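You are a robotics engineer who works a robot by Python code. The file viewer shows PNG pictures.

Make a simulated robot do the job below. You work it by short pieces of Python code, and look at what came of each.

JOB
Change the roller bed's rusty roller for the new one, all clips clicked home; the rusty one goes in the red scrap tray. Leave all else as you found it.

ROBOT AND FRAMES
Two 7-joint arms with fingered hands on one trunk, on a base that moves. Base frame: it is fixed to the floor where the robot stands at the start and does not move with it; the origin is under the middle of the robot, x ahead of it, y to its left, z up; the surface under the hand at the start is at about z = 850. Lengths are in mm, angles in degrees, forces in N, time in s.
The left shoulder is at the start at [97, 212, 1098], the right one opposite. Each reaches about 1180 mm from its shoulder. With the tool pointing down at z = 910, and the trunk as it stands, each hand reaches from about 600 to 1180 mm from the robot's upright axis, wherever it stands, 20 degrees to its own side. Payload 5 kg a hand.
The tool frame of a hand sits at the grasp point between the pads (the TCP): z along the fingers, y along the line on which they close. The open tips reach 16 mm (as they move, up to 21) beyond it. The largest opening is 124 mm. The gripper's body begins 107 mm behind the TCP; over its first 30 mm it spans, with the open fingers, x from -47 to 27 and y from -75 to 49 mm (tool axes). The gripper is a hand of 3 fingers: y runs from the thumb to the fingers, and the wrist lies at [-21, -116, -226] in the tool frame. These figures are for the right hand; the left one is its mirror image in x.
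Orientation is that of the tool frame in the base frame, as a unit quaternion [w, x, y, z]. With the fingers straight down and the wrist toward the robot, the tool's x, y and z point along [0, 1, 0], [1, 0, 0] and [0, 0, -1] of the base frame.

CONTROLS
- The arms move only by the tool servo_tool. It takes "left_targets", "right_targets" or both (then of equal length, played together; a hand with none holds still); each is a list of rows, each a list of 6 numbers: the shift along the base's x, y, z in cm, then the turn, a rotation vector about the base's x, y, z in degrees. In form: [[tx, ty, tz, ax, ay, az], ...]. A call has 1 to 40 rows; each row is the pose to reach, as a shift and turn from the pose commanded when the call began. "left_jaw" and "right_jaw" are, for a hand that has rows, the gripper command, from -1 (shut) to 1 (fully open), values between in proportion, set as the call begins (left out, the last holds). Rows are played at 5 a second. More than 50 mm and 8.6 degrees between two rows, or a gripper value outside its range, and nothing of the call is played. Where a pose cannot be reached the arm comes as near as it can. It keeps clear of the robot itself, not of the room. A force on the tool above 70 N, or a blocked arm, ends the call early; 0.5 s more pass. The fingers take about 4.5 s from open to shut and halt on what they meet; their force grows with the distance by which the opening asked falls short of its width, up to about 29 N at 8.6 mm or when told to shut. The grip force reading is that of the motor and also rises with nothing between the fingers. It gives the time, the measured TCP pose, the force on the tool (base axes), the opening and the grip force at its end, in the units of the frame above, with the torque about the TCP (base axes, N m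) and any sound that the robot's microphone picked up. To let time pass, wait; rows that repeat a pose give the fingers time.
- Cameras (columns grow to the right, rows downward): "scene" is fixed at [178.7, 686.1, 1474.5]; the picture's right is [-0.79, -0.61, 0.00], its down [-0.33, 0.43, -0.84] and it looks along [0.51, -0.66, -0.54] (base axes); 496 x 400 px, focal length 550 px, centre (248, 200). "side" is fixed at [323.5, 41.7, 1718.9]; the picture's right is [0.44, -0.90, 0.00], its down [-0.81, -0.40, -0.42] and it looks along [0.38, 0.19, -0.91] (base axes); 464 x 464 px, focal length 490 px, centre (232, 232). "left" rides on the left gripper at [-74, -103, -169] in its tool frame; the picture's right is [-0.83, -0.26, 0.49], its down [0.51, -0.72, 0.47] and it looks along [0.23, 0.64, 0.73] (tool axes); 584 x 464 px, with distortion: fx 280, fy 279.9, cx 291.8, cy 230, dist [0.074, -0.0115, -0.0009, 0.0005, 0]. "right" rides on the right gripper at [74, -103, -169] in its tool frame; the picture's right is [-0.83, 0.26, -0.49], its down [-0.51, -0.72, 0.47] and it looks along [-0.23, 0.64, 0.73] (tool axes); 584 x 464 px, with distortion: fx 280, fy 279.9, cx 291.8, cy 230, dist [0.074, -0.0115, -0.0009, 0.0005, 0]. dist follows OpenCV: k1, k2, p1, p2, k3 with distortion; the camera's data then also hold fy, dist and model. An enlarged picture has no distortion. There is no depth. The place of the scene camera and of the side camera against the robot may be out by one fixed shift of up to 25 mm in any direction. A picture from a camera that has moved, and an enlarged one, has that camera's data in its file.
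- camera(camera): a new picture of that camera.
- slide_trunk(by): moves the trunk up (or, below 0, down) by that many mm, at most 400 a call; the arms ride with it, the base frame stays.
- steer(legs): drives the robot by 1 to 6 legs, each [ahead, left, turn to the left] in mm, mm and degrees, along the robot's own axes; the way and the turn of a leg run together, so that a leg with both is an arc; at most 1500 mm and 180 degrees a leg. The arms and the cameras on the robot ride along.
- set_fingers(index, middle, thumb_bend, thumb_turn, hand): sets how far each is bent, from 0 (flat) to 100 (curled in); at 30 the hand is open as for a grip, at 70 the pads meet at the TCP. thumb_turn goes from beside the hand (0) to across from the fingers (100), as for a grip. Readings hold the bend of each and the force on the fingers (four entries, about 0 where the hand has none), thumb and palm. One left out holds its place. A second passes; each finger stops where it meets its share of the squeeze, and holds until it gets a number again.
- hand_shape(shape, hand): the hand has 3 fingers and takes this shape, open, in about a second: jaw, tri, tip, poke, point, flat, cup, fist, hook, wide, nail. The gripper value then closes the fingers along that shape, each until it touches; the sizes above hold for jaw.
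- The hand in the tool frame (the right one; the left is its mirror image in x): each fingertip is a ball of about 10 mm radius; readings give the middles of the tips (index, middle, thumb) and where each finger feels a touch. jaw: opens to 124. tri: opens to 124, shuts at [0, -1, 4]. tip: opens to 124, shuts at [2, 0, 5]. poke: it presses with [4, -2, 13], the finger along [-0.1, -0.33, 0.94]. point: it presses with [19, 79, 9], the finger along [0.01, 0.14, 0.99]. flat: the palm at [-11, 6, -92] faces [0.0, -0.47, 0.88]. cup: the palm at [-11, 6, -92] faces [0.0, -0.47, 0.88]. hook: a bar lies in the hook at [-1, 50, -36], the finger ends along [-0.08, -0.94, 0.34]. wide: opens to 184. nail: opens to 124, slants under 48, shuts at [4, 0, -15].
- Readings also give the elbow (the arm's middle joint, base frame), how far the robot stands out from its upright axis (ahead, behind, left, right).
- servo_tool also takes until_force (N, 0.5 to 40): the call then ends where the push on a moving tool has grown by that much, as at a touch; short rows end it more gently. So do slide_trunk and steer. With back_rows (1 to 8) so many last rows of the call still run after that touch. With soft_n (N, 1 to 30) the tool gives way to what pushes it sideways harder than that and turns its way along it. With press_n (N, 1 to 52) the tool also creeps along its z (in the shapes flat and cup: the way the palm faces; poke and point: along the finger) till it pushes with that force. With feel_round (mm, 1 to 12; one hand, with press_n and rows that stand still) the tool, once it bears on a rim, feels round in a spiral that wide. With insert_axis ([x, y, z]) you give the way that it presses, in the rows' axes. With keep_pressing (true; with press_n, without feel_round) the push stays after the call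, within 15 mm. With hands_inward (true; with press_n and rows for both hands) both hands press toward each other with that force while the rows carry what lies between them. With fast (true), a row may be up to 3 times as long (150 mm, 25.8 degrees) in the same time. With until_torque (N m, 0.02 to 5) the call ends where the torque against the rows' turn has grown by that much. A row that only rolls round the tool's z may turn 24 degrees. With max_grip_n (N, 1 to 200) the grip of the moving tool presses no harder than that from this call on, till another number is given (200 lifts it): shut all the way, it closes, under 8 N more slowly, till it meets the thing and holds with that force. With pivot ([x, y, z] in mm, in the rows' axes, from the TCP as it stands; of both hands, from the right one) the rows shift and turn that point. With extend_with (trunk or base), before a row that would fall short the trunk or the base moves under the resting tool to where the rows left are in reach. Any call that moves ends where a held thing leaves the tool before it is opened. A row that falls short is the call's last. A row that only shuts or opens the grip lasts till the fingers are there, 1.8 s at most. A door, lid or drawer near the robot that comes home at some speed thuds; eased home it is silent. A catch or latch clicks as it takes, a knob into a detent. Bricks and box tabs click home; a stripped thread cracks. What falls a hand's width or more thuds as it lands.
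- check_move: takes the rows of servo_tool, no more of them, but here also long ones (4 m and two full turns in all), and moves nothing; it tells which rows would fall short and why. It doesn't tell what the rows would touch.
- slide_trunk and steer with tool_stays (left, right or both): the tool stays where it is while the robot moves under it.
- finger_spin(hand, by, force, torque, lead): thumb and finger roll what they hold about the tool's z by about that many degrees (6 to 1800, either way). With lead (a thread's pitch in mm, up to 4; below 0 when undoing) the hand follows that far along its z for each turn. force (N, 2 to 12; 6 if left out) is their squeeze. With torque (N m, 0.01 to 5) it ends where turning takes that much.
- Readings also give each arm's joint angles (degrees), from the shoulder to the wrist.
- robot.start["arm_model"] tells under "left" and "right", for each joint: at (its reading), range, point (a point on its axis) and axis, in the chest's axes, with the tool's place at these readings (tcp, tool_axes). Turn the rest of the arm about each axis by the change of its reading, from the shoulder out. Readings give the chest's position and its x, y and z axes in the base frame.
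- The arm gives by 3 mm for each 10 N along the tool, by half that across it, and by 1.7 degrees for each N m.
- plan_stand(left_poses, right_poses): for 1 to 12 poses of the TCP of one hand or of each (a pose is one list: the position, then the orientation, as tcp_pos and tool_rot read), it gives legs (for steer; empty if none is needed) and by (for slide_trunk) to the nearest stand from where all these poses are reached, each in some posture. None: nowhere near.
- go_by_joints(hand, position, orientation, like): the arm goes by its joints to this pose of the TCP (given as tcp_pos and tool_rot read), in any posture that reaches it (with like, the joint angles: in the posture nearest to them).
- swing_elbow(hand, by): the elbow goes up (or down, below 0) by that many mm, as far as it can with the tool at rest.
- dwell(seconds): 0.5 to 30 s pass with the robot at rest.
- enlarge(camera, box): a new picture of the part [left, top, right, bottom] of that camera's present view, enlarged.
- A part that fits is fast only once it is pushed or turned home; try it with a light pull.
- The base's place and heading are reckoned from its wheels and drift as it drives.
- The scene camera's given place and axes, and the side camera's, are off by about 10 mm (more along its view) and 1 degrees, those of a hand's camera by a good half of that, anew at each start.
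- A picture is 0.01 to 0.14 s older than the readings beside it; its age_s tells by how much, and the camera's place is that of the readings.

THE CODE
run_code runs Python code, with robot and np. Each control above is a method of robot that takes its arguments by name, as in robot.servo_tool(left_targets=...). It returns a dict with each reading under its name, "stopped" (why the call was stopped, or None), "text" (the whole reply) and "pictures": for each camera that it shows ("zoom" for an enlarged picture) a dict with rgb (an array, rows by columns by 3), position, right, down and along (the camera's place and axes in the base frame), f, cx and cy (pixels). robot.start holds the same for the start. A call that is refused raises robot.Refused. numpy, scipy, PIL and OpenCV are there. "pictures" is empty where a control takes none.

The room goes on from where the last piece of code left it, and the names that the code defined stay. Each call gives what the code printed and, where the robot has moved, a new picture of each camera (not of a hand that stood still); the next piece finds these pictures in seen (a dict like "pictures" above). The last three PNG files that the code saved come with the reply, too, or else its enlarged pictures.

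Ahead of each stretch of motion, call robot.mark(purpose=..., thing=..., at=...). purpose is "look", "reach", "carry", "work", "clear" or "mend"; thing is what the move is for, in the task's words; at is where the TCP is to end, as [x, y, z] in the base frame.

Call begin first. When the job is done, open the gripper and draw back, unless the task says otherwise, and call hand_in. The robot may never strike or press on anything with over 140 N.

Request:
begin()

```text
The code runs in /workdir/runs/start0.
t: 0.0
left_tcp_pos: [634.1, 527.8, 1106.6]
left_tool_rot: [0.001, 0.707, 0.707, 0.0]
left_force: [-0.8, -0.2, -0.4]
left_torque: [-0.01, 0.01, 0.0]
left_gripper_width: 123.6
left_finger_force: 0.0
left_shape: jaw
left_bend: [30.0, 30.0, 30.0, 97.0]
left_finger forces: [0.0, 0.1, 0.1, 0.0, 0.1, 0.0]
left_fingertips: [[-9.2, 71.0, 4.0], [16.0, 70.4, 4.9], [-0.1, -71.4, 2.0]]
left_joint angles: [81.4, 74.0, -5.1, 109.8, 76.3, -99.1, 20.7]
left_elbow: [220.3, 668.4, 1029.4]
right_tcp_pos: [687.5, -96.9, 1096.8]
right_tool_rot: [0.0, 0.707, 0.707, 0.0]
right_force: [0.2, 0.1, -0.1]
right_torque: [-0.01, 0.02, -0.02]
right_gripper_width: 123.7
right_finger_force: 0.1
right_shape: jaw
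right_bend: [30.0, 30.0, 30.0, 97.0]
right_finger forces: [0.1, 0.0, 0.0, 0.0, 0.0, 0.0]
right_fingertips: [[8.5, 71.4, 4.1], [-16.3, 71.7, 5.5], [0.1, -71.4, 1.1]]
right_joint angles: [116.1, 35.0, -47.3, 118.5, 60.6, -115.2, 62.5]
right_elbow: [503.7, -464.8, 1054.3]
trunk travel left (down, up): [-287.0, 276.0]
robot x, y, heading: [-0.1, -0.7, 0.0]
stands out: [782.0, 296.0, 757.0, 557.0]
chest position: [79.7, 0.9, 1110.6]
chest axes: [[0.8135, 0.0, -0.5816], [0.0, 1.0, 0.0], [0.5816, 0.0, 0.8135]]
at 0 s; pictures: scene, right, left, side
```

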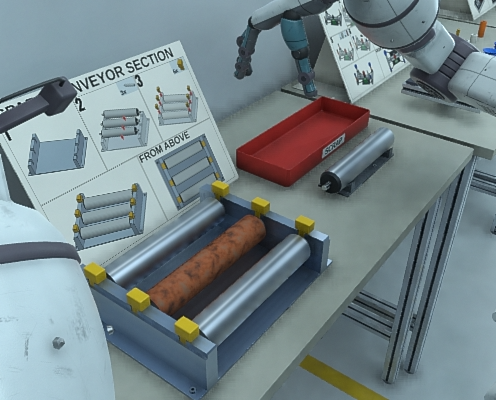

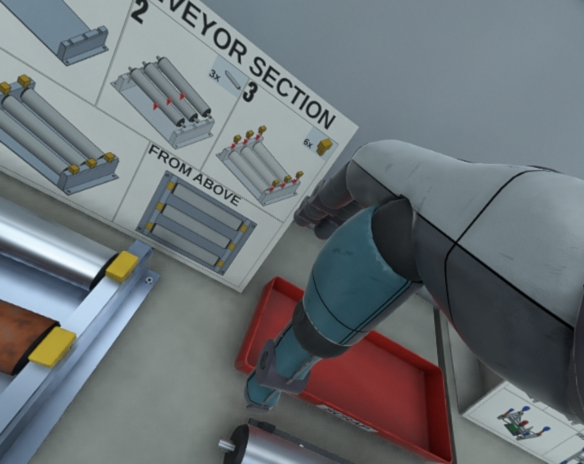

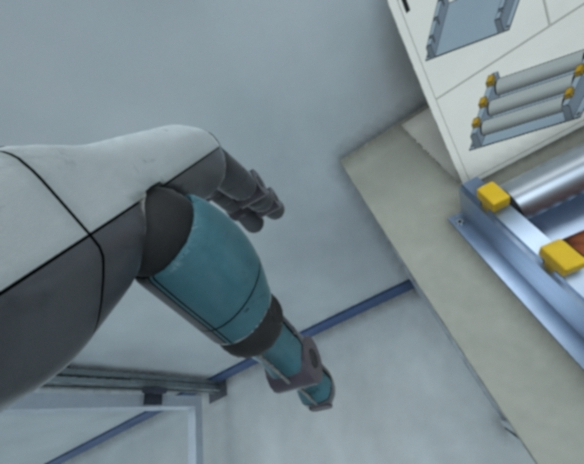

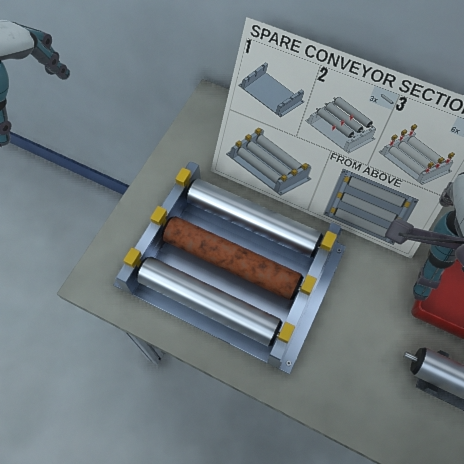

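```python
import numpy as np
from PIL import Image
print(robot.start.keys())
for k,v in robot.start['pictures'].items():
    print(k,{a:b for a,b in v.items() if a!='rgb'})
print(robot.start['arm_model'])
def zoom(cam,box,name):
    r=robot.enlarge(camera=cam,box=box)
    p=r['pictures']['zoom']
    Image.fromarray(p['rgb']).save(name)
    return p
z1=zoom('side',[215,10,464,260],'a.png')
z2=zoom('scene',[0,30,250,280],'b.png')
z3=zoom('side',[100,145,360,385],'c.png')
print({a:b for a,b in z1.items() if a!='rgb'}, z1['rgb'].shape)
```

```text
dict_keys(['stopped', 'text', 't', 'left_tcp_pos', 'left_tool_rot', 'left_force', 'left_torque', 'left_gripper_width', 'left_finger_force', 'left_shape', 'left_bend', 'left_finger forces', 'left_fingertips', 'left_joint angles', 'left_elbow', 'right_tcp_pos', 'right_tool_rot', 'right_force', 'right_torque', 'right_gripper_width', 'right_finger_force', 'right_shape', 'right_bend', 'right_finger forces', 'right_fingertips', 'right_joint angles', 'right_elbow', 'trunk travel left (down, up)', 'robot x, y, heading', 'stands out', 'chest position', 'chest axes', 'pictures', 'arm_model'])
scene {'position': array([ 178.7,  686.1, 1474.5]), 'right': array([-0.7907, -0.6122,  0.    ]), 'down': array([-0.3333,  0.4305, -0.8388]), 'along': array([ 0.5135, -0.6632, -0.5445]), 'f': 549.5, 'cx': 248.0, 'cy': 200.0, 'age_s': 0.125}
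right {'position': array([ 582.5,  -23.1, 1266. ]), 'right': array([ 0.2616, -0.8305,  0.4919]), 'down': array([-0.7219, -0.5066, -0.4714]), 'along': array([ 0.6406, -0.2317, -0.732 ]), 'f': 280.0, 'cx': 291.8, 'cy': 230.0, 'fy': 279.9, 'dist': array([ 0.074 , -0.0115, -0.0009,  0.0005,  0.    ]), 'model': 'radial', 'age_s': 0.129}
left {'position': array([ 531.4,  452.2, 1275.3]), 'right': array([-0.2624, -0.8305, -0.4914]), 'down': array([-0.7226,  0.5066, -0.4703]), 'along': array([ 0.6395,  0.2317, -0.7331]), 'f': 280.0, 'cx': 291.8, 'cy': 230.0, 'fy': 279.9, 'dist': array([ 0.074 , -0.0115, -0.0009,  0.0005,  0.    ]), 'model': 'radial', 'age_s': 0.113}
side {'position': array([ 323.5,   41.7, 1718.9]), 'right': array([ 0.4449, -0.8956,  0.    ]), 'down': array([-0.8127, -0.4037, -0.4202]), 'along': array([ 0.3763,  0.1869, -0.9074]), 'f': 489.6, 'cx': 232.0, 'cy': 232.0, 'age_s': 0.111}
{'left': {'at': [81.42, 73.96, -5.09, 109.84, 76.34, -99.09, 20.74], 'range': [[-66.0, 170.0], [-23.0, 147.0], [-147.0, 147.0], [2.0, 144.0], [-164.0, 164.0], [-115.0, 115.0], [-172.0, 172.0]], 'point': [[20.0, 127.9, 0.0], [20.0, 211.7, 0.0], [59.2, 349.7, -5.9], [159.1, 670.6, 15.2], [189.0, 653.4, 156.8], [226.9, 548.5, 435.6], [279.4, 548.5, 419.1]], 'axis': [[0.0, -1.0, 0.0], [0.1492, 0.0, 0.9888], [-0.2732, -0.9611, 0.0412], [0.9333, -0.2752, -0.2306], [-0.1264, 0.3493, -0.9285], [-0.1062, -0.9353, -0.3374], [-0.9539, 0.0001, 0.3]], 'slides': [False, False, False, False, False, False, False], 'tcp': [452.2, 527.2, 319.5], 'tool_axes': [[-0.0001, 1.0, -0.0005], [0.8137, 0.0003, 0.5813], [0.5813, -0.0003, -0.8137]]}, 'right': {'at': [116.07, 35.03, -47.27, 118.5, 60.57, -115.16, 62.46], 'range': [[-66.0, 170.0], [-23.0, 147.0], [-147.0, 147.0], [2.0, 144.0], [-164.0, 164.0], [-115.0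, 115.0], [-172.0, 172.0]], 'point': [[20.0, -128.0, 0.0], [20.0, -211.7, 0.0], [125.6, -294.1, 51.6], [374.8, -464.7, 200.7], [359.8, -359.1, 300.1], [275.6, -118.2, 458.3], [328.1, -118.2, 441.8]], 'axis': [[0.0, -1.0, 0.0], [0.4395, 0.0, -0.8983], [0.7356, -0.574, 0.3599], [-0.6727, -0.5556, 0.4887], [-0.2802, 0.8025, 0.5268], [0.266, -0.4624, 0.8459], [0.954, 0.0001, -0.2999]], 'slides': [False, False, False, False, False, False, False], 'tcp': [500.9, -96.8, 342.1], 'tool_axes': [[-0.0001, 1.0, 0.0001], [0.8136, 0.0, 0.5814], [0.5814, 0.0001, -0.8136]]}}
{'position': array([ 323.5,   41.7, 1718.9]), 'right': array([ 0.4449, -0.8956,  0.    ]), 'down': array([-0.8127, -0.4037, -0.4202]), 'along': array([ 0.3763,  0.1869, -0.9074]), 'f': 908.7, 'cx': 33.4, 'cy': 412.0, 'age_s': 0.111} (464, 464, 3)
at 0 s; pictures: a.png, b.png, c.png
```

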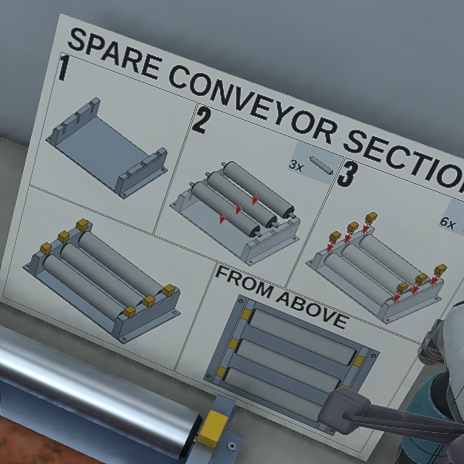

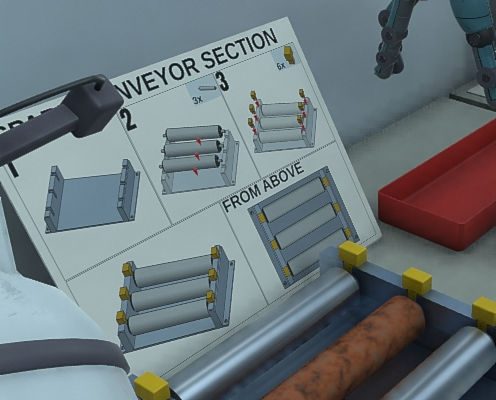

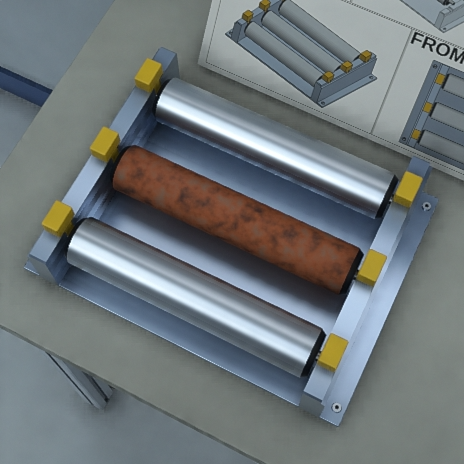

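```python
def zoomv(cam,box):
    return robot.enlarge(camera=cam,box=box)['pictures']['zoom']
def mosaic(ps,name,n=2,scale=1):
    ims=[Image.fromarray(p['rgb']) for p in ps]
    w=max(i.width for i in ims);h=max(i.height for i in ims)
    M=Image.new('RGB',(w*n,h*((len(ims)+n-1)//n)))
    for k,i in enumerate(ims): M.paste(i,((k%n)*w,(k//n)*h))
    if scale!=1: M=M.resize((int(M.width*scale),int(M.height*scale)),Image.LANCZOS)
    M.save(name)
a=[zoomv('side',[378,110,464,196]),zoomv('scene',[150,50,215,130]),zoomv('right',[205,100,345,210]),zoomv('right',[300,125,345,165])]
mosaic(a,'a.png')
b=[zoomv('scene',[70,245,170,325]),zoomv('scene',[150,300,250,380]),zoomv('scene',[200,170,300,250]),zoomv('scene',[270,195,345,275])]
mosaic(b,'b.png')
c=[zoomv('right',[0,300,120,400]),zoomv('right',[70,225,170,305]),zoomv('left',[440,160,584,290]),zoomv('scene',[305,120,405,205])]
mosaic(c,'c.png')
```

```text
at 0 s; pictures: a.png, b.png, c.png
```

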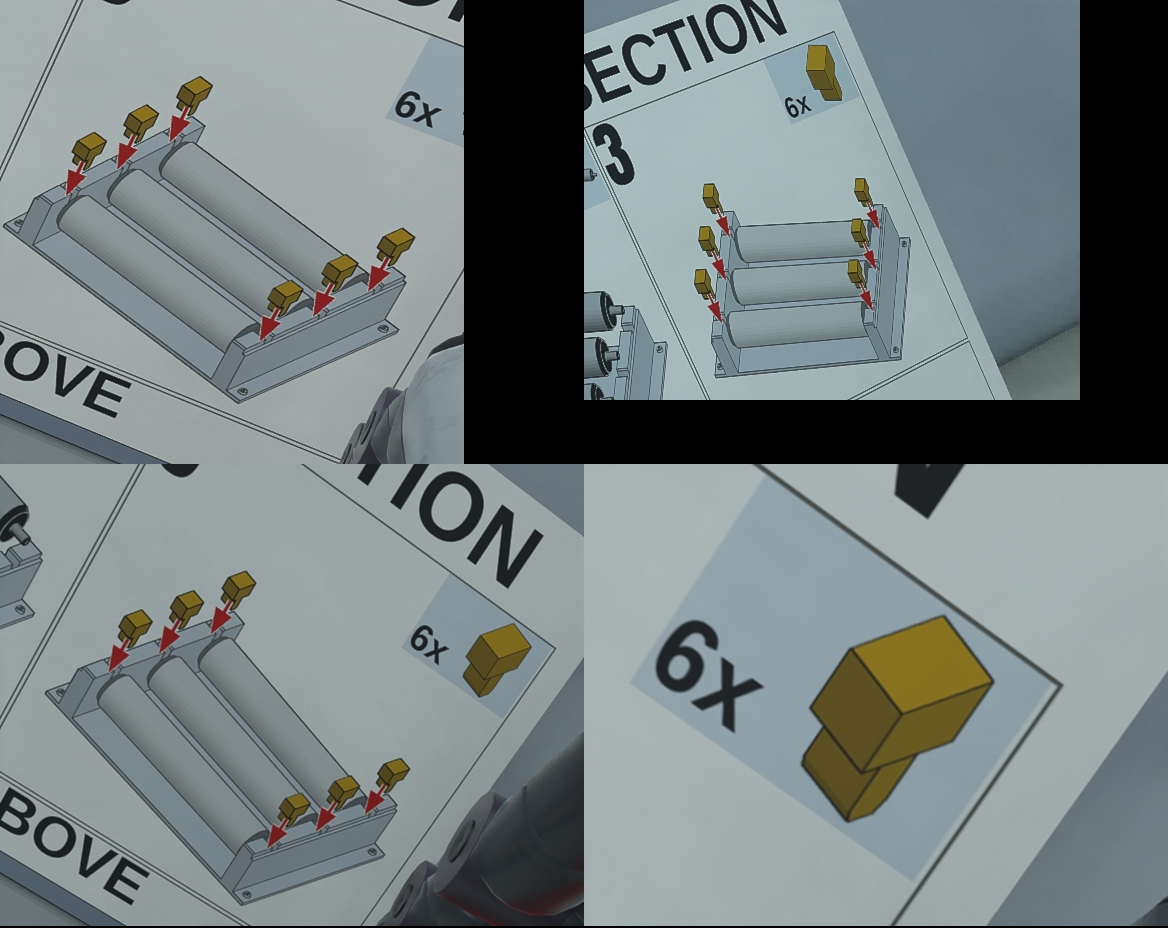

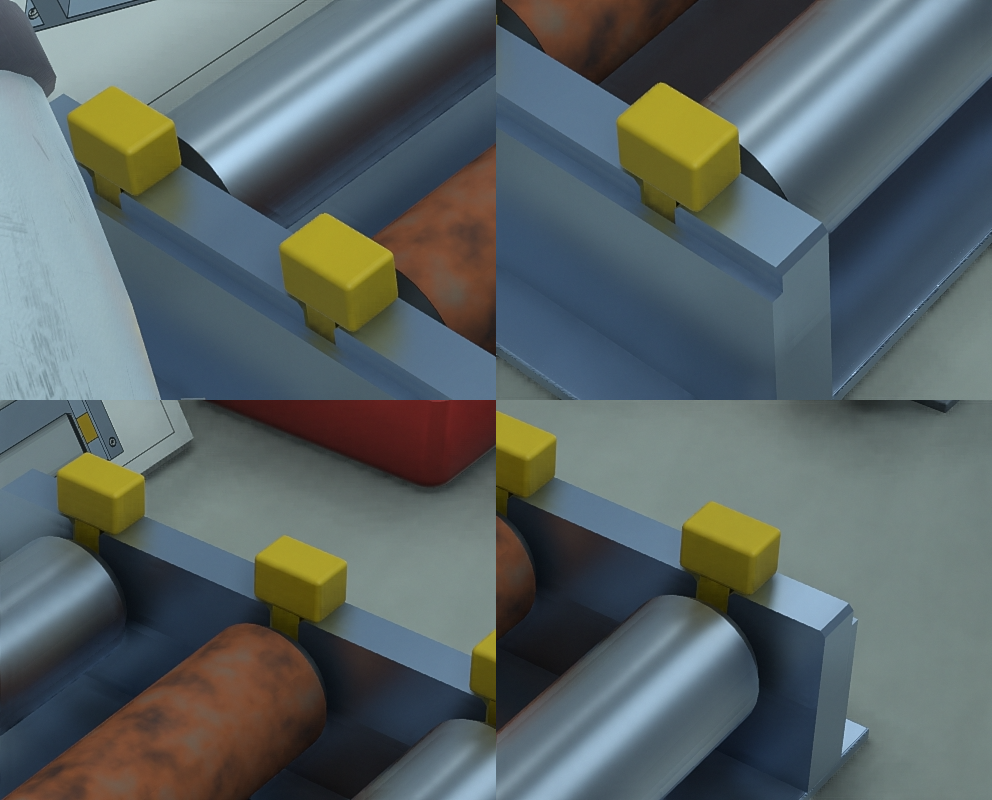

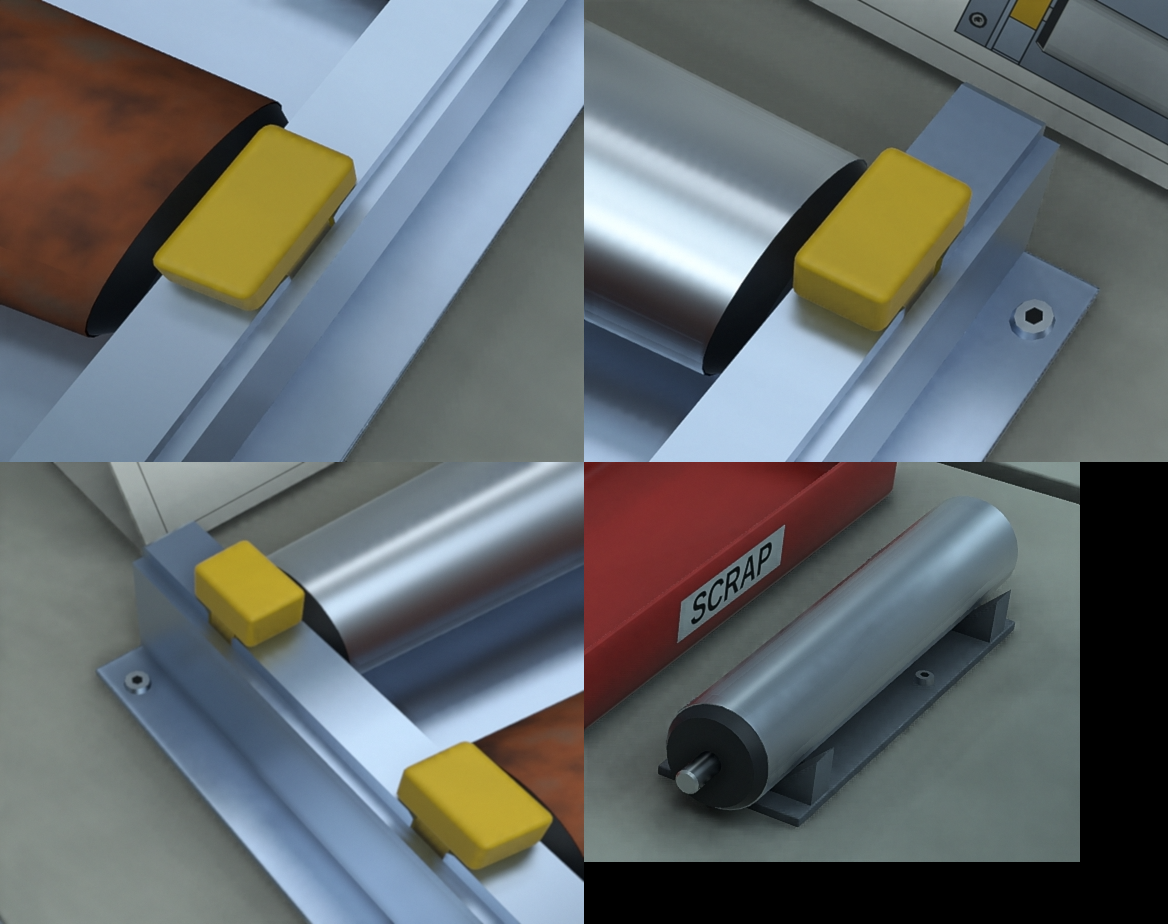

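```python
a=[zoomv('side',[235,55,310,130]),zoomv('right',[50,15,120,75]),zoomv('right',[160,100,225,155]),zoomv('left',[415,0,525,70])]
mosaic(a,'a.png')
b=[zoomv('scene',[225,85,405,205]),zoomv('right',[205,400,305,464]),zoomv('side',[384,270,464,420]),zoomv('right',[130,165,260,280])]
mosaic(b,'b.png')
c=[zoomv('side',[135,190,195,250]),zoomv('side',[275,255,335,315]),zoomv('side',[255,305,315,375]),zoomv('side',[108,235,168,295])]
mosaic(c,'c.png')
```

```text
at 0 s; pictures: a.png, b.png, c.png
```

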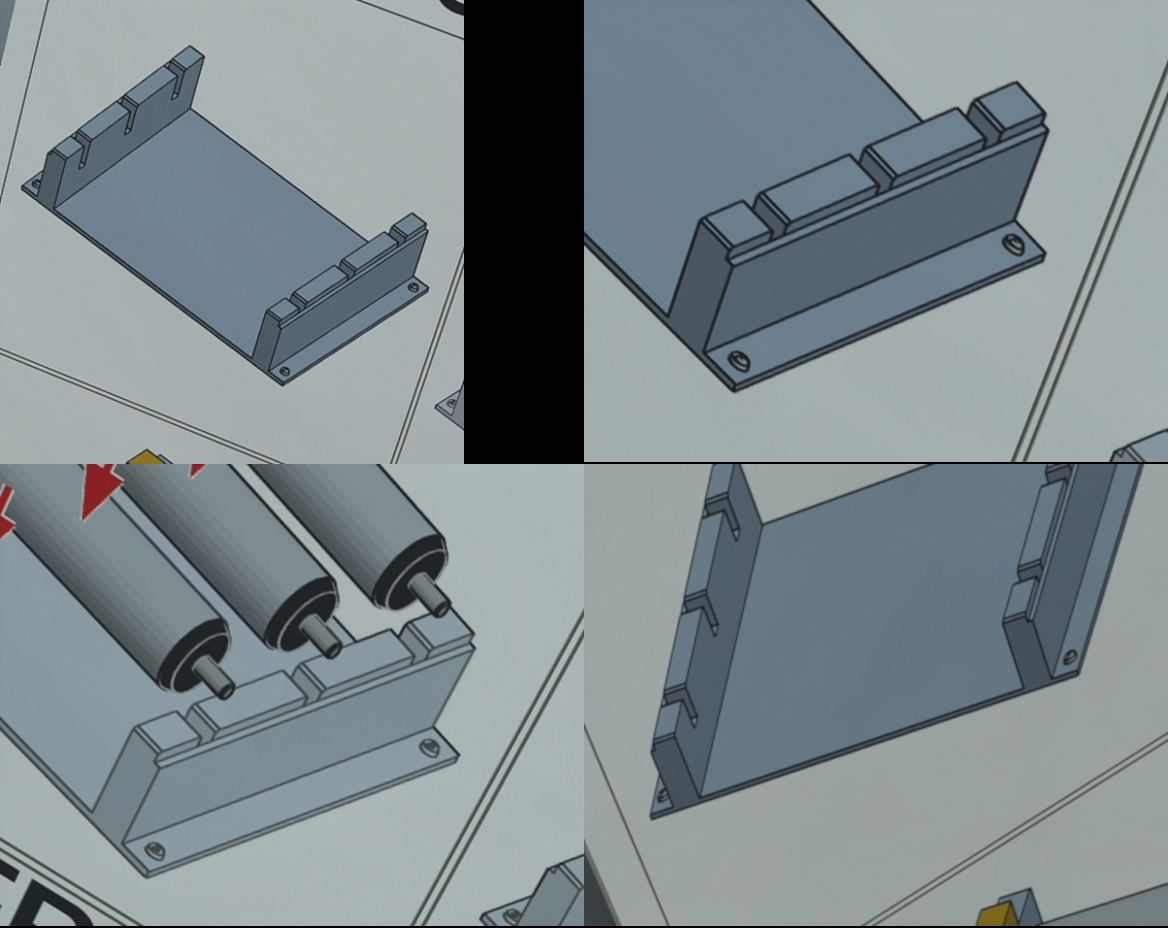

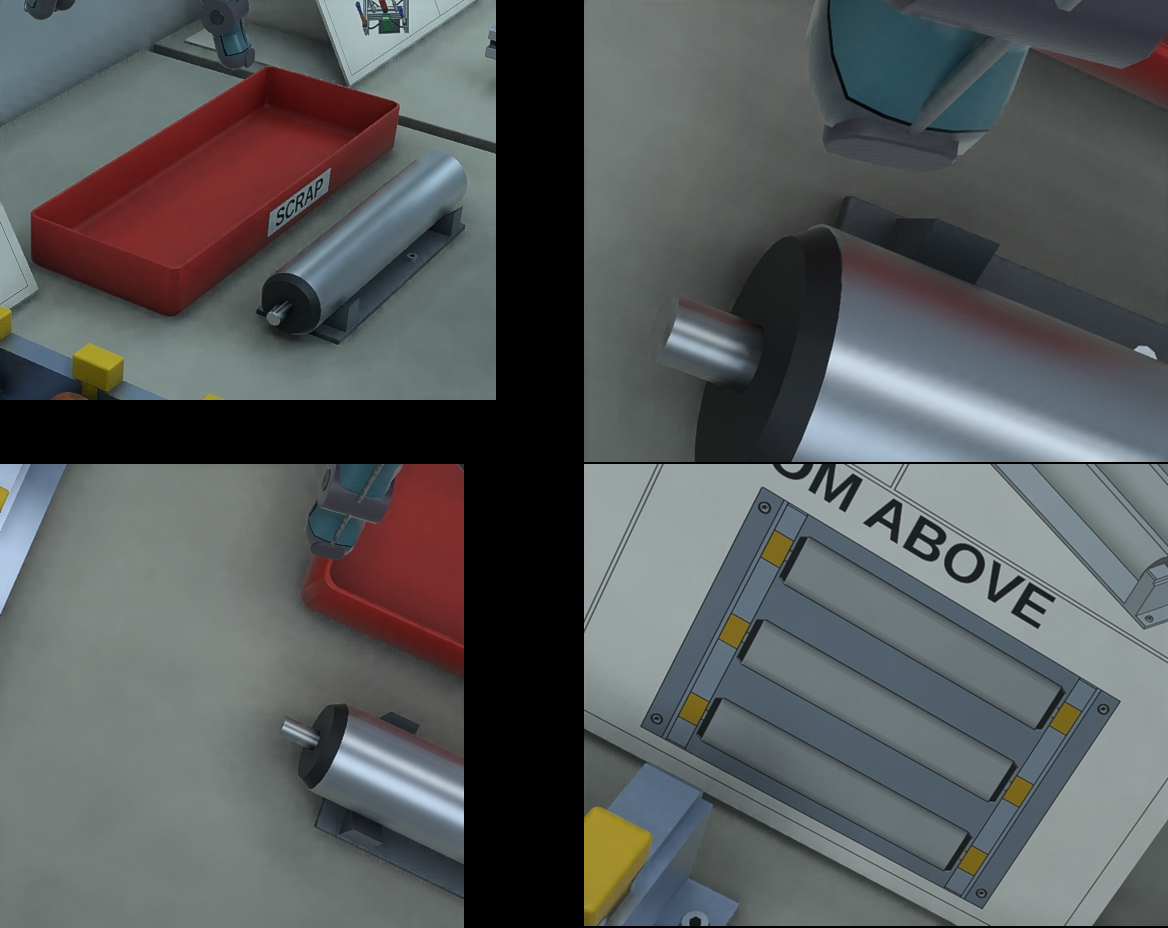

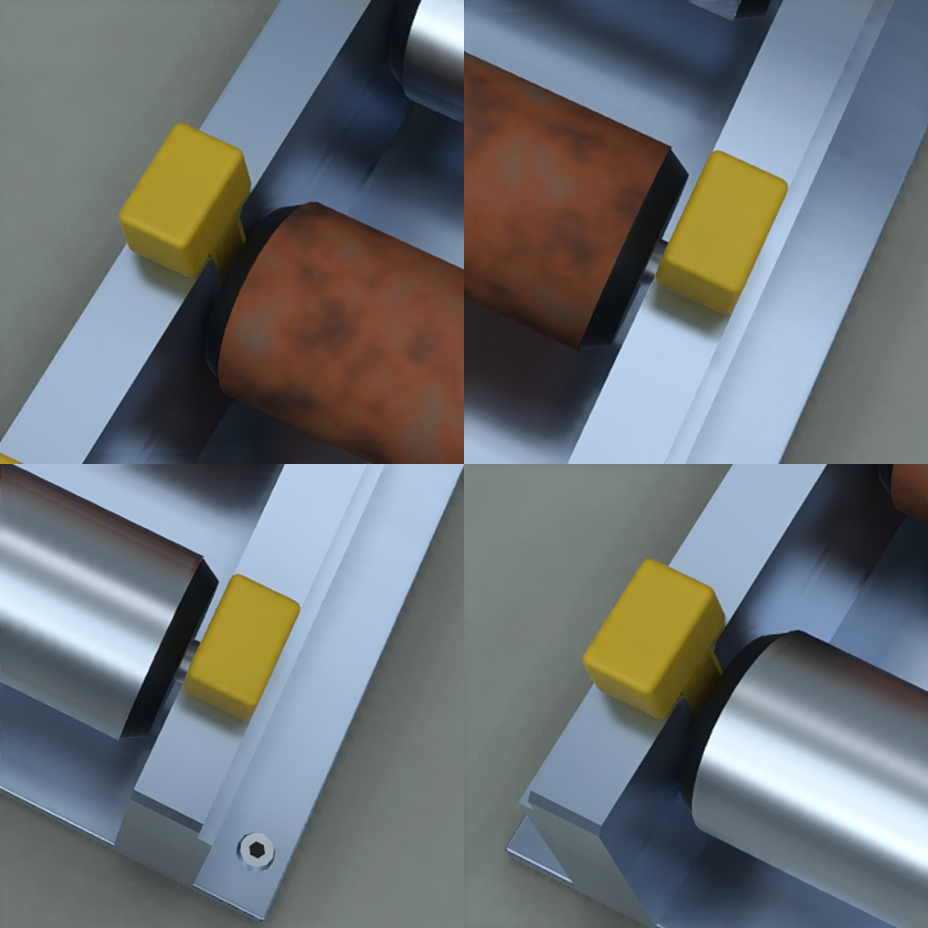

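```python
import cv2
from scipy.spatial.transform import Rotation as Rot
from scipy.optimize import least_squares
np.set_printoptions(precision=2,suppress=True,linewidth=160)
def Rcam(p):
    R=np.array([p['right'],p['down'],p['along']],float).T
    u,s,vt=np.linalg.svd(R); return u@vt
def ray(p,uv):
    uv=np.array(uv,float)
    if 'dist' in p:
        K=np.array([[p['f'],0,p['cx']],[0,p.get('fy',p['f']),p['cy']],[0,0,1]])
        n=cv2.undistortPoints(uv.reshape(1,1,2),K,np.array(p['dist'],float)).ravel()
    else: n=(uv-[p['cx'],p['cy']])/p['f']
    d=Rcam(p)@np.array([n[0],n[1],1.]); return np.array(p['position'],float),d/np.linalg.norm(d)
def proj(p,X):
    X=np.atleast_2d(np.array(X,float)); c=(X-p['position'])@Rcam(p)
    if 'dist' in p:
        K=np.array([[p['f'],0,p['cx']],[0,p.get('fy',p['f']),p['cy']],[0,0,1]])
        return cv2.projectPoints(c,np.zeros(3),np.zeros(3),K,np.array(p['dist'],float))[0].reshape(-1,2)
    return c[:,:2]/c[:,2:]*p['f']+[p['cx'],p['cy']]
def tri(obs):
    A=np.zeros((3,3));b=np.zeros(3);rs=[]
    for p,uv in obs:
        o,d=ray(p,uv);M=np.eye(3)-np.outer(d,d);A+=M;b+=M@o;rs.append((o,M))
    X=np.linalg.solve(A,b);return X,np.array([np.linalg.norm(M@(X-o)) for o,M in rs])
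def onz(p,uv,z):
    o,d=ray(p,uv);return o+d*(z-o[2])/d[2]
S=robot.start['pictures']
O={'L0':dict(scene=(186,325),side=(131,257)),'L1':dict(scene=(138,296),side=(157,214),left=(563,254)),'L2':dict(scene=(94,269),side=(183,175),left=(493,194)),
'R0':dict(scene=(305,221),side=(287,331)),'R1':dict(scene=(260,203),side=(309,283),right=(52,347)),'R2':dict(scene=(220,186),side=(329,240),right=(123,265))}
C0={}
for k,o in O.items():
    X,e=tri([(S[c],uv) for c,uv in o.items()]);C0[k]=X;print(k,X,e)
Z={}
for k,o in O.items():
    for c,uv in o.items():
        h={'scene':41,'side':39,'left':48,'right':48}[c]
        H,W=S[c]['rgb'].shape[:2]
        hv=h*H/W
        x0=min(max(uv[0]-h,0),W-2*h);y0=min(max(uv[1]-hv,0),H-2*hv)
        Z[k,c]=zoomv(c,[int(x0),int(y0),int(x0+2*h),int(y0+2*hv)])
def ymask(p):
    hsv=cv2.cvtColor(p['rgb'],cv2.COLOR_RGB2HSV)
    return ((hsv[...,0]>18)&(hsv[...,0]<40)&(hsv[...,1]>130)&(hsv[...,2]>45)).astype(np.uint8)
ims=[]
for (k,c),p in Z.items():
    m=ymask(p);im=p['rgb'].copy()
    cs,_=cv2.findContours(m,cv2.RETR_EXTERNAL,cv2.CHAIN_APPROX_NONE)
    cv2.drawContours(im,cs,-1,(255,0,255),1);ims.append({'rgb':im})
mosaic(ims[:8],'a.png',n=3);mosaic(ims[8:],'b.png',n=3)
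```

```text
L0 [534.75 335.81 957.79] [12.74 12.74]
L1 [619.68 334.14 963.47] [14.36 10.03  6.53]
L2 [707.14 333.2  962.25] [17.74  8.54  9.71]
R0 [537.93  50.12 958.76] [14.17 14.17]
R1 [625.15  44.21 952.54] [20.86  9.65 13.16]
R2 [712.84  44.14 949.8 ] [23.49  8.8  15.73]
at 0 s; pictures: a.png, b.png
```

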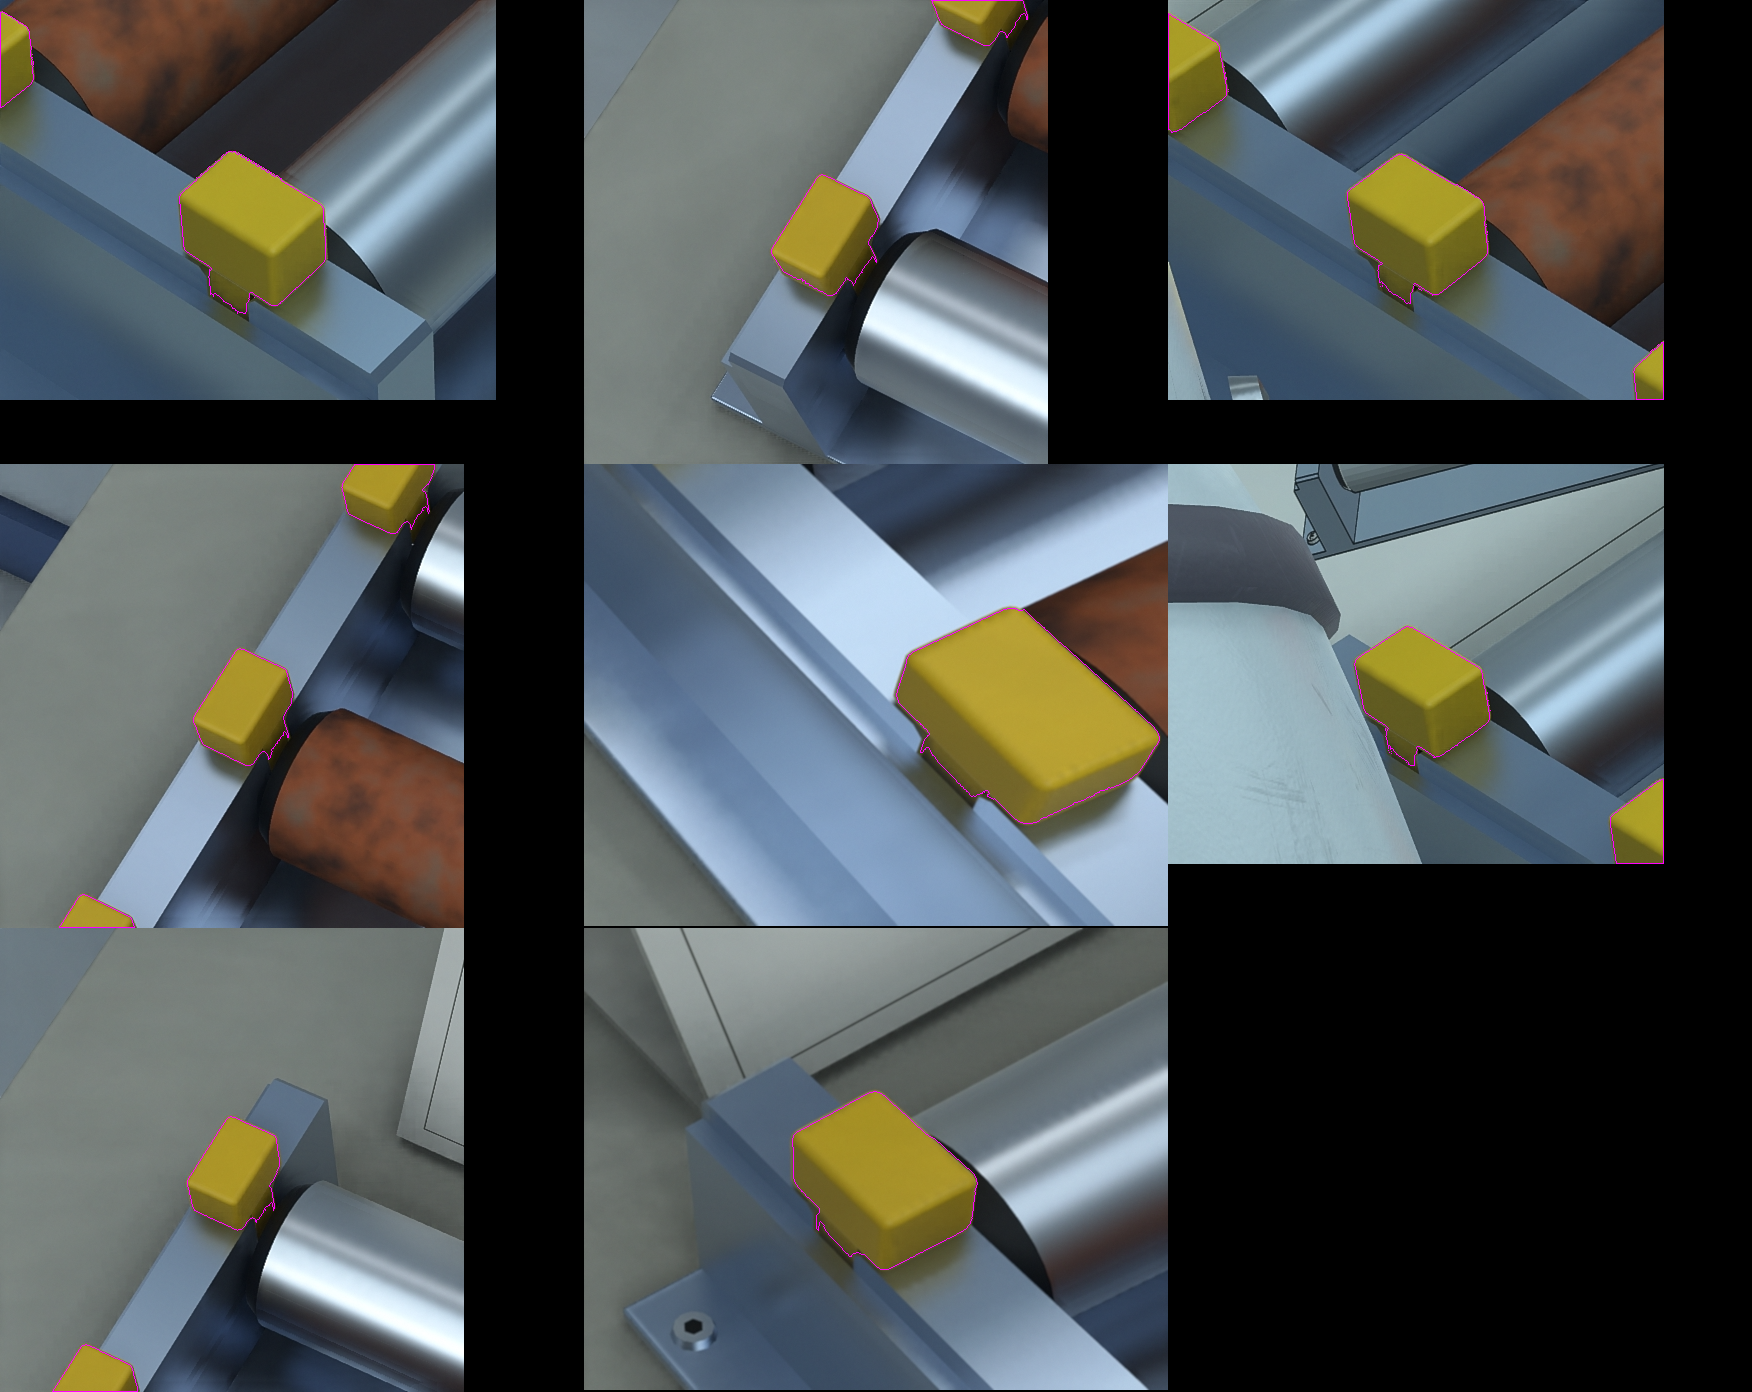

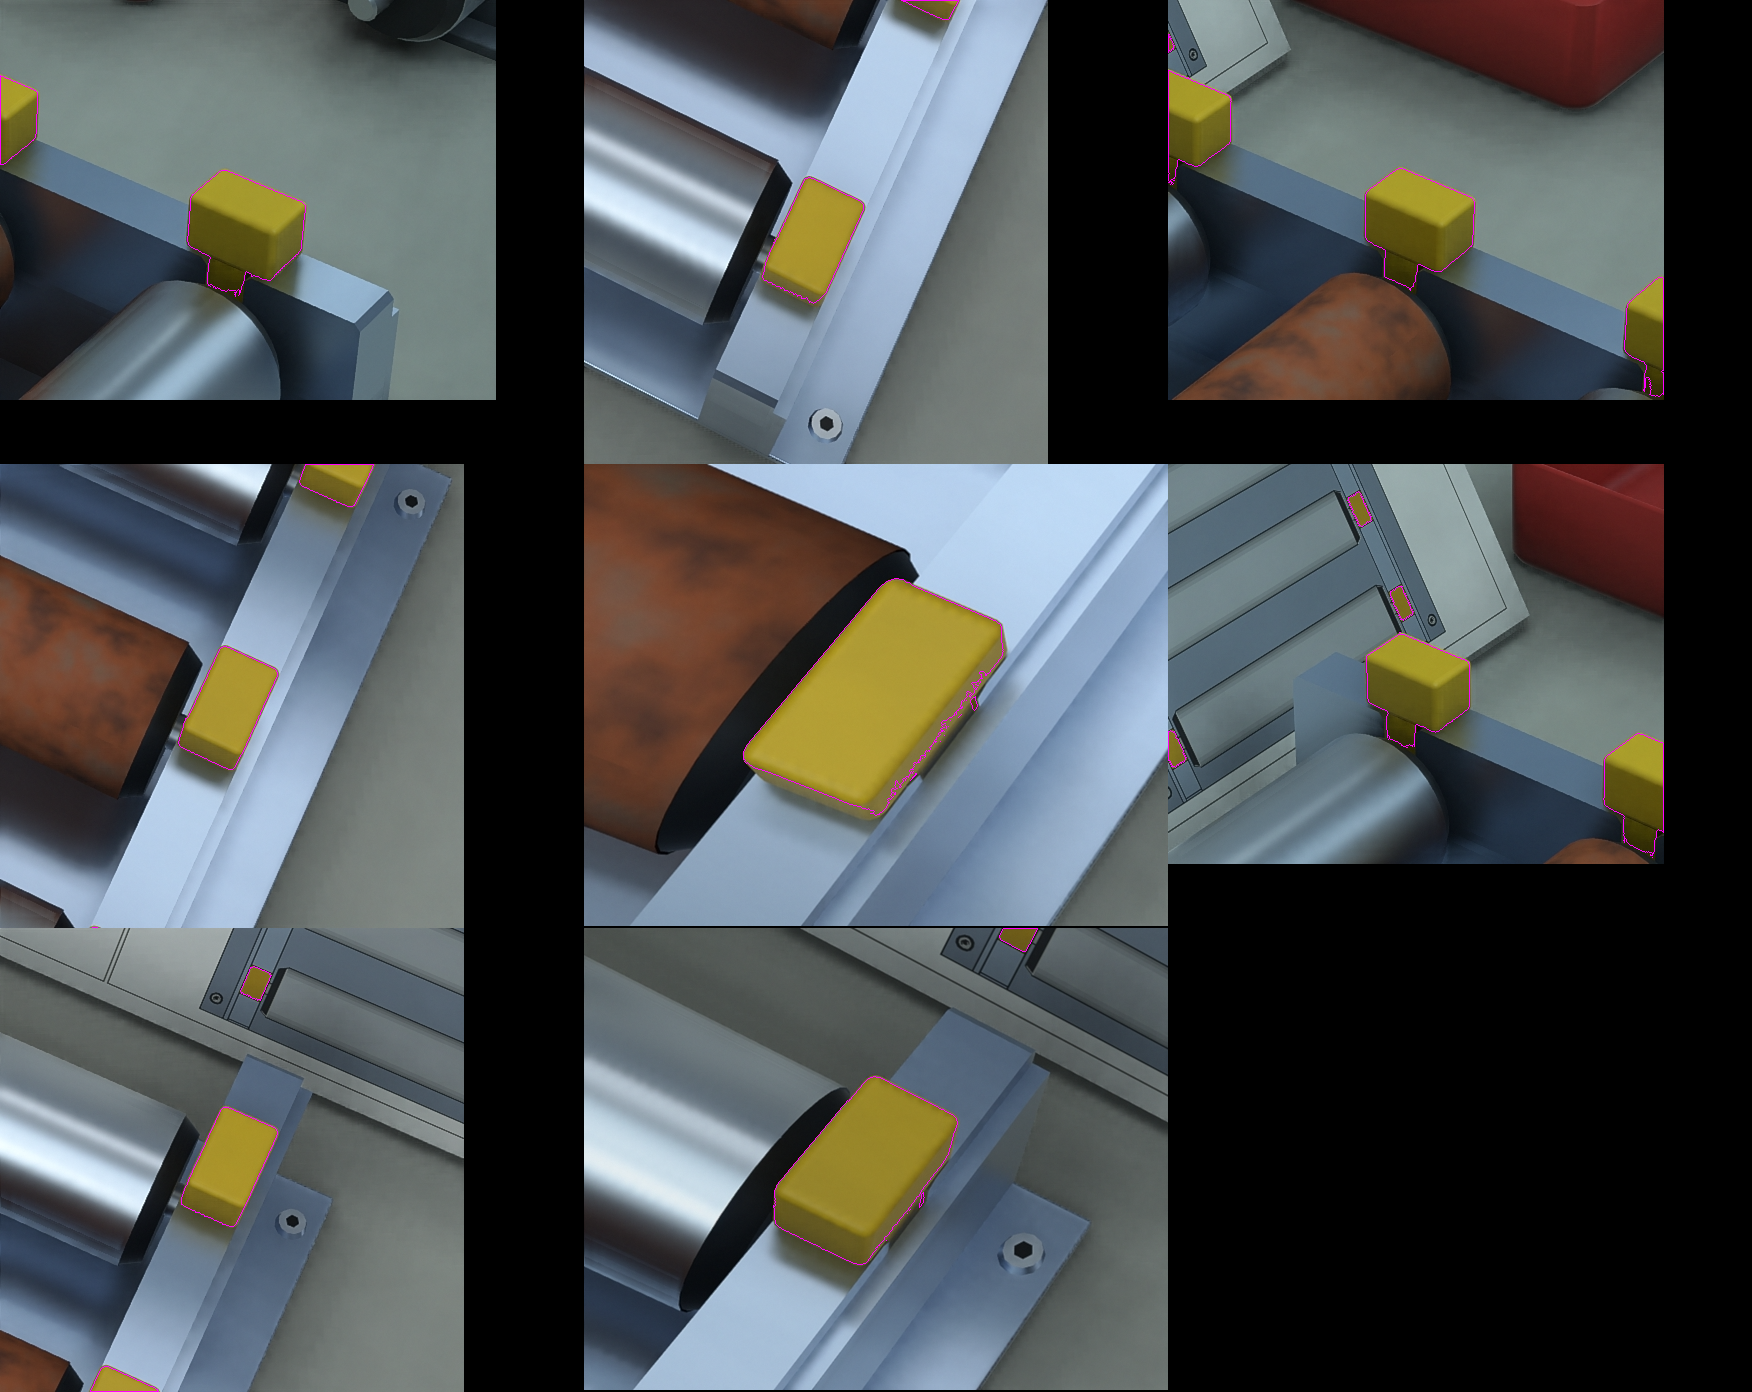

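```python
def comp_at(p,X=None,uv=None,mask=None):
    m=ymask(p) if mask is None else mask
    m=cv2.morphologyEx(m,cv2.MORPH_OPEN,np.ones((3,3),np.uint8))
    n,lab,st,ce=cv2.connectedComponentsWithStats(m)
    if uv is None: uv=proj(p,X)[0]
    best=min([i for i in range(1,n) if st[i,4]>1500],key=lambda i:np.linalg.norm(ce[i]-uv))
    return (lab==best).astype(np.uint8)
def ymask2(p):
    im=p['rgb'].astype(float); im=cv2.GaussianBlur(im,(0,0),0.7)
    r,g,b=im[...,0],im[...,1],im[...,2]
    return (((g-b)>0.42*g)&(g>0.72*r)&(g>35)).astype(np.uint8)
ANG=np.radians(np.arange(0,360,10));DIRS=np.c_[np.cos(ANG),np.sin(ANG)]
def support(m):
    ys,xs=np.nonzero(m);P=np.c_[xs,ys].astype(float)
    d=P@DIRS.T;i=d.argmax(0);s=d.max(0)+0.4
    H,W=m.shape
    ok=(P[i,0]>1)&(P[i,0]<W-2)&(P[i,1]>1)&(P[i,1]<H-2)
    return s+DIRS@[.5,.5],ok
OBS=[]
for (k,c),p in Z.items():
    o,d=ray(S[c],O[k][c]);m=comp_at(p,o+d*500,mask=ymask2(p))
    s,ok=support(m);OBS.append(dict(k=k,c=c,p={a:b for a,b in p.items() if a!='rgb'},s=s,ok=ok))
CAMS=['scene','side','left','right']
def corr(p,e):
    R=Rcam(p);q=dict(p);q['position']=np.array(p['position'])+R@e[:3]
    R2=R@Rot.from_rotvec(np.radians(e[3:6])).as_matrix()
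    q['right'],q['down'],q['along']=R2.T;return q
SG=np.array([[a,b,c] for a in(-1,1) for b in(-1,1) for c in(-1,1)],float)
def Rz(d): return Rot.from_euler('z',d,degrees=True).as_matrix()
def clip_top(B,k):
    return np.array(B[:3])+Rz(B[3])@np.array([(int(k[1])-1)*B[4],B[5]/2*(1 if k[0]=='L' else -1),0])
def box_support(p,top,R,dims,r):
    P=top+(SG*(np.array(dims)/2-r)-[0,0,dims[2]/2])@R.T
    c=(P-p['position'])@Rcam(p);n=c[:,:2]/c[:,2:]
    nd=n@DIRS.T
    s=(nd+r/c[:,2:]*np.sqrt(1+nd**2))*p['f']+DIRS@[p['cx'],p['cy']]
    return s.max(0)
def stem_ok(p,top,R,dims,r):
    s=box_support(p,top,R,dims,r);s2=box_support(p,top-R[:,2]*dims[2],R,[13,dims[1],20],0.1)
    return s>s2+0.5
TIES=[]  # (name,cam,p,uv)
def unpack(x):
    return x[:10],{c:x[10+6*i:16+6*i] for i,c in enumerate(CAMS)}
def resid(x):
    B,E=unpack(x);out=[]
    for o in OBS:
        p=corr(o['p'],E[o['c']])
        out.append((box_support(p,clip_top(B,o['k']),Rz(B[3]),B[6:9],B[9])-o['s'])[o['use']]/o.get('sig',2.5))
    for c in CAMS:
        sg=[15,15,15,.8,.8,.8] if c in('scene','side') else [3.5,3.5,4.5,.4,.4,.4]
        out.append(E[c]/sg)
    out.append([(B[9]-2)/.5])
    return np.concatenate(out)
x=np.r_[620,190,958,0,87,290,28,19,19,2,np.zeros(24)]
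for it in range(2):
    B,E=unpack(x)
    for o in OBS: o['use']=o['ok']&stem_ok(corr(o['p'],E[o['c']]),clip_top(B,o['k']),Rz(B[3]),B[6:9],B[9])
    sol=least_squares(resid,x,loss='soft_l1');x=sol.x
B,E=unpack(x);sd=np.sqrt(np.diag(np.linalg.inv(sol.jac.T@sol.jac)))
print(B,'\n',sd[:10]);print(E)
for o in OBS:
    p=corr(o['p'],E[o['c']]);r=(box_support(p,clip_top(B,o['k']),Rz(B[3]),B[6:9],B[9])-o['s'])[o['use']]
    print(o['k'],o['c'],len(r),r.mean().round(2),r.std().round(2))
```

```text
[620.6  180.15 938.56  -0.31  87.87 284.11  27.79  17.84  16.93   1.98] 
 [4.18 3.65 6.71 0.32 1.26 4.05 0.45 0.35 0.78 0.3 ]
{'scene': array([ 0.51,  7.13, 19.92, -0.86,  1.6 ,  0.05]), 'side': array([14.77, -0.9 , 21.4 , -0.39, -0.35,  0.14]), 'left': array([-0.33,  2.7 ,  2.19, -0.61, -0.02,  0.01]), 'right': array([ 2.92, -0.9 , -4.71,  0.28,  0.18,  0.16])}
L0 scene 21 -0.06 0.85
L0 side 25 0.11 0.58
L1 scene 21 -0.29 0.7
L1 side 25 0.26 0.31
L1 left 26 0.06 0.78
L2 scene 21 0.1 0.51
L2 side 23 0.25 0.34
L2 left 24 -0.29 0.46
R0 scene 22 0.21 0.28
R0 side 35 0.75 0.42
R1 scene 22 0.31 0.32
R1 side 19 0.29 0.25
R1 right 31 -0.35 1.07
R2 scene 21 -0.29 0.65
R2 side 18 -0.26 0.22
R2 right 27 -0.17 0.58
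at 0 s; pictures: none, as the robot has not moved
```

```python
SC={c:corr(S[c],E[c]) for c in CAMS}
def t(**k): return tri([(SC[c],uv) for c,uv in k.items()])
print('axle tip',t(scene=(324.3,188.3),side=(406,354),right=(221,443)))
print('screw',tri([(corr(Z['R2','right'],E['right']),(439,322)),(corr(Z['R2','side'],E['side']),(292.5,293))]))
print('plate corner',tri([(corr(Z['R2','right'],E['right']),(506,294)),(corr(Z['R2','side'],E['side']),(332,271))]))
print('poster BR',t(scene=(238.5,178),side=(411,258),right=(242,292)))
print('poster TR',t(scene=(179,40),right=(359,127)))
print('poster BL',t(side=(211,169),left=(462,181)))
print('tray near-left top',t(scene=(290,169),right=(236,363)))
print('tray far-left top',t(scene=(236.5,149.5),right=(275,277)))
for uv in [(322,97),(370,110)]: print('tray',onz(SC['scene'],uv,885))
print('table corners',[onz(SC['side'],uv,850) for uv in [(57,293),(203,80),(378,463)]],onz(SC['scene'],(474,149),850))
print('new roller far end',onz(SC['scene'],(383,138),880))
def quat(R):
    q=Rot.from_matrix(R).as_quat();return [q[3],q[0],q[1],q[2]]
def Rq(q): return Rot.from_quat([q[1],q[2],q[3],q[0]]).as_matrix()
R0=np.array([[0,1,0],[1,0,0],[0,0,-1.]]).T
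last=robot.start
def row(h,P,R,ref=None):
    p0,r0=(np.array(last[h+'_tcp_pos']),Rq(last[h+'_tool_rot'])) if ref is None else ref
    return list((np.array(P)-p0)/10)+list(Rot.from_matrix(R@r0.T).as_rotvec(degrees=True))
def chk(h,poses):
    r=robot.check_move(**{h+'_targets':[row(h,P,R) for P,R in poses]});print(h,r['text'])
chk('right',[([620,38,1000],Rz(90)@R0),([620,38,935],Rz(90)@R0),([620,-70,990],Rz(90)@R0),([620,-70,880],Rz(90)@R0)])
chk('right',[([620,38,1000],R0),([620,38,935],R0),([620,-70,990],R0),([620,-70,880],R0)])
chk('right',[([620,180,1000],R0),([620,180,890],R0),([620,180,1000],R0),([680,-280,1000],R0),([680,-280,880],R0),([550,-280,960],R0),([550,-280,880],R0)])
chk('left',[([620,322,1000],Rz(-90)@R0),([620,322,935],Rz(-90)@R0)])
chk('left',[([620,322,1000],R0),([620,322,935],R0)])
```

```text
axle tip (array([ 599.84, -154.19,  875.89]), array([0.63, 1.58, 1.98]))
screw (array([734.01,  13.3 , 857.27]), array([0.22, 0.22]))
plate corner (array([748.75,   4.8 , 852.51]), array([0.2, 0.2]))
poster BR (array([ 781.5 , -112.64,  851.22]), array([0.52, 1.01, 1.01]))
poster TR (array([ 929.29, -112.29, 1113.85]), array([0.62, 0.62]))
poster BL (array([786.76, 307.65, 861.72]), array([3.38, 3.38]))
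tray near-left top (array([ 669.76, -131.47,  904.95]), array([1.64, 1.64]))
tray far-left top (array([ 809.34, -143.37,  896.26]), array([0.48, 0.48]))
tray [ 819.48 -523.52  885.  ]
tray [ 684.16 -527.49  885.  ]
table corners [array([433.78, 439.84, 850.  ]), array([986.09, 432.84, 850.  ]), array([ 427.58, -172.37,  850.  ])] [ 425.58 -553.44  850.  ]
new roller far end [ 596.91 -416.54  880.  ]
right every row is in reach
right fingertips at the last pose, as now bent (base frame): [[610.0, 1.0, 876.0], [635.0, 2.0, 875.0], [619.0, -142.0, 878.0]]
right every row is in reach
right fingertips at the last pose, as now bent (base frame): [[690.0, -61.0, 876.0], [691.0, -86.0, 875.0], [547.0, -70.0, 878.0]]
right right hand would fall short: row 7 (row 7: joint 4 at its end (1 is at the shoulder); short by 51.0 mm and 0.0 degrees; the last pose is in reach with the trunk moved by 50.0 mm; with extend_with the robot looks for a place from which the rows are in reach)
right fingertips at the last pose, as now bent (base frame): [[620.0, -271.0, 876.0], [621.0, -296.0, 875.0], [477.0, -280.0, 878.0]]
left every row is in reach
left fingertips at the last pose, as now bent (base frame): [[611.0, 250.0, 931.0], [636.0, 250.0, 930.0], [620.0, 393.0, 933.0]]
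left every row is in reach
left fingertips at the last pose, as now bent (base frame): [[691.0, 312.0, 931.0], [691.0, 337.0, 930.0], [548.0, 321.0, 933.0]]
at 0 s; pictures: scene, side
```

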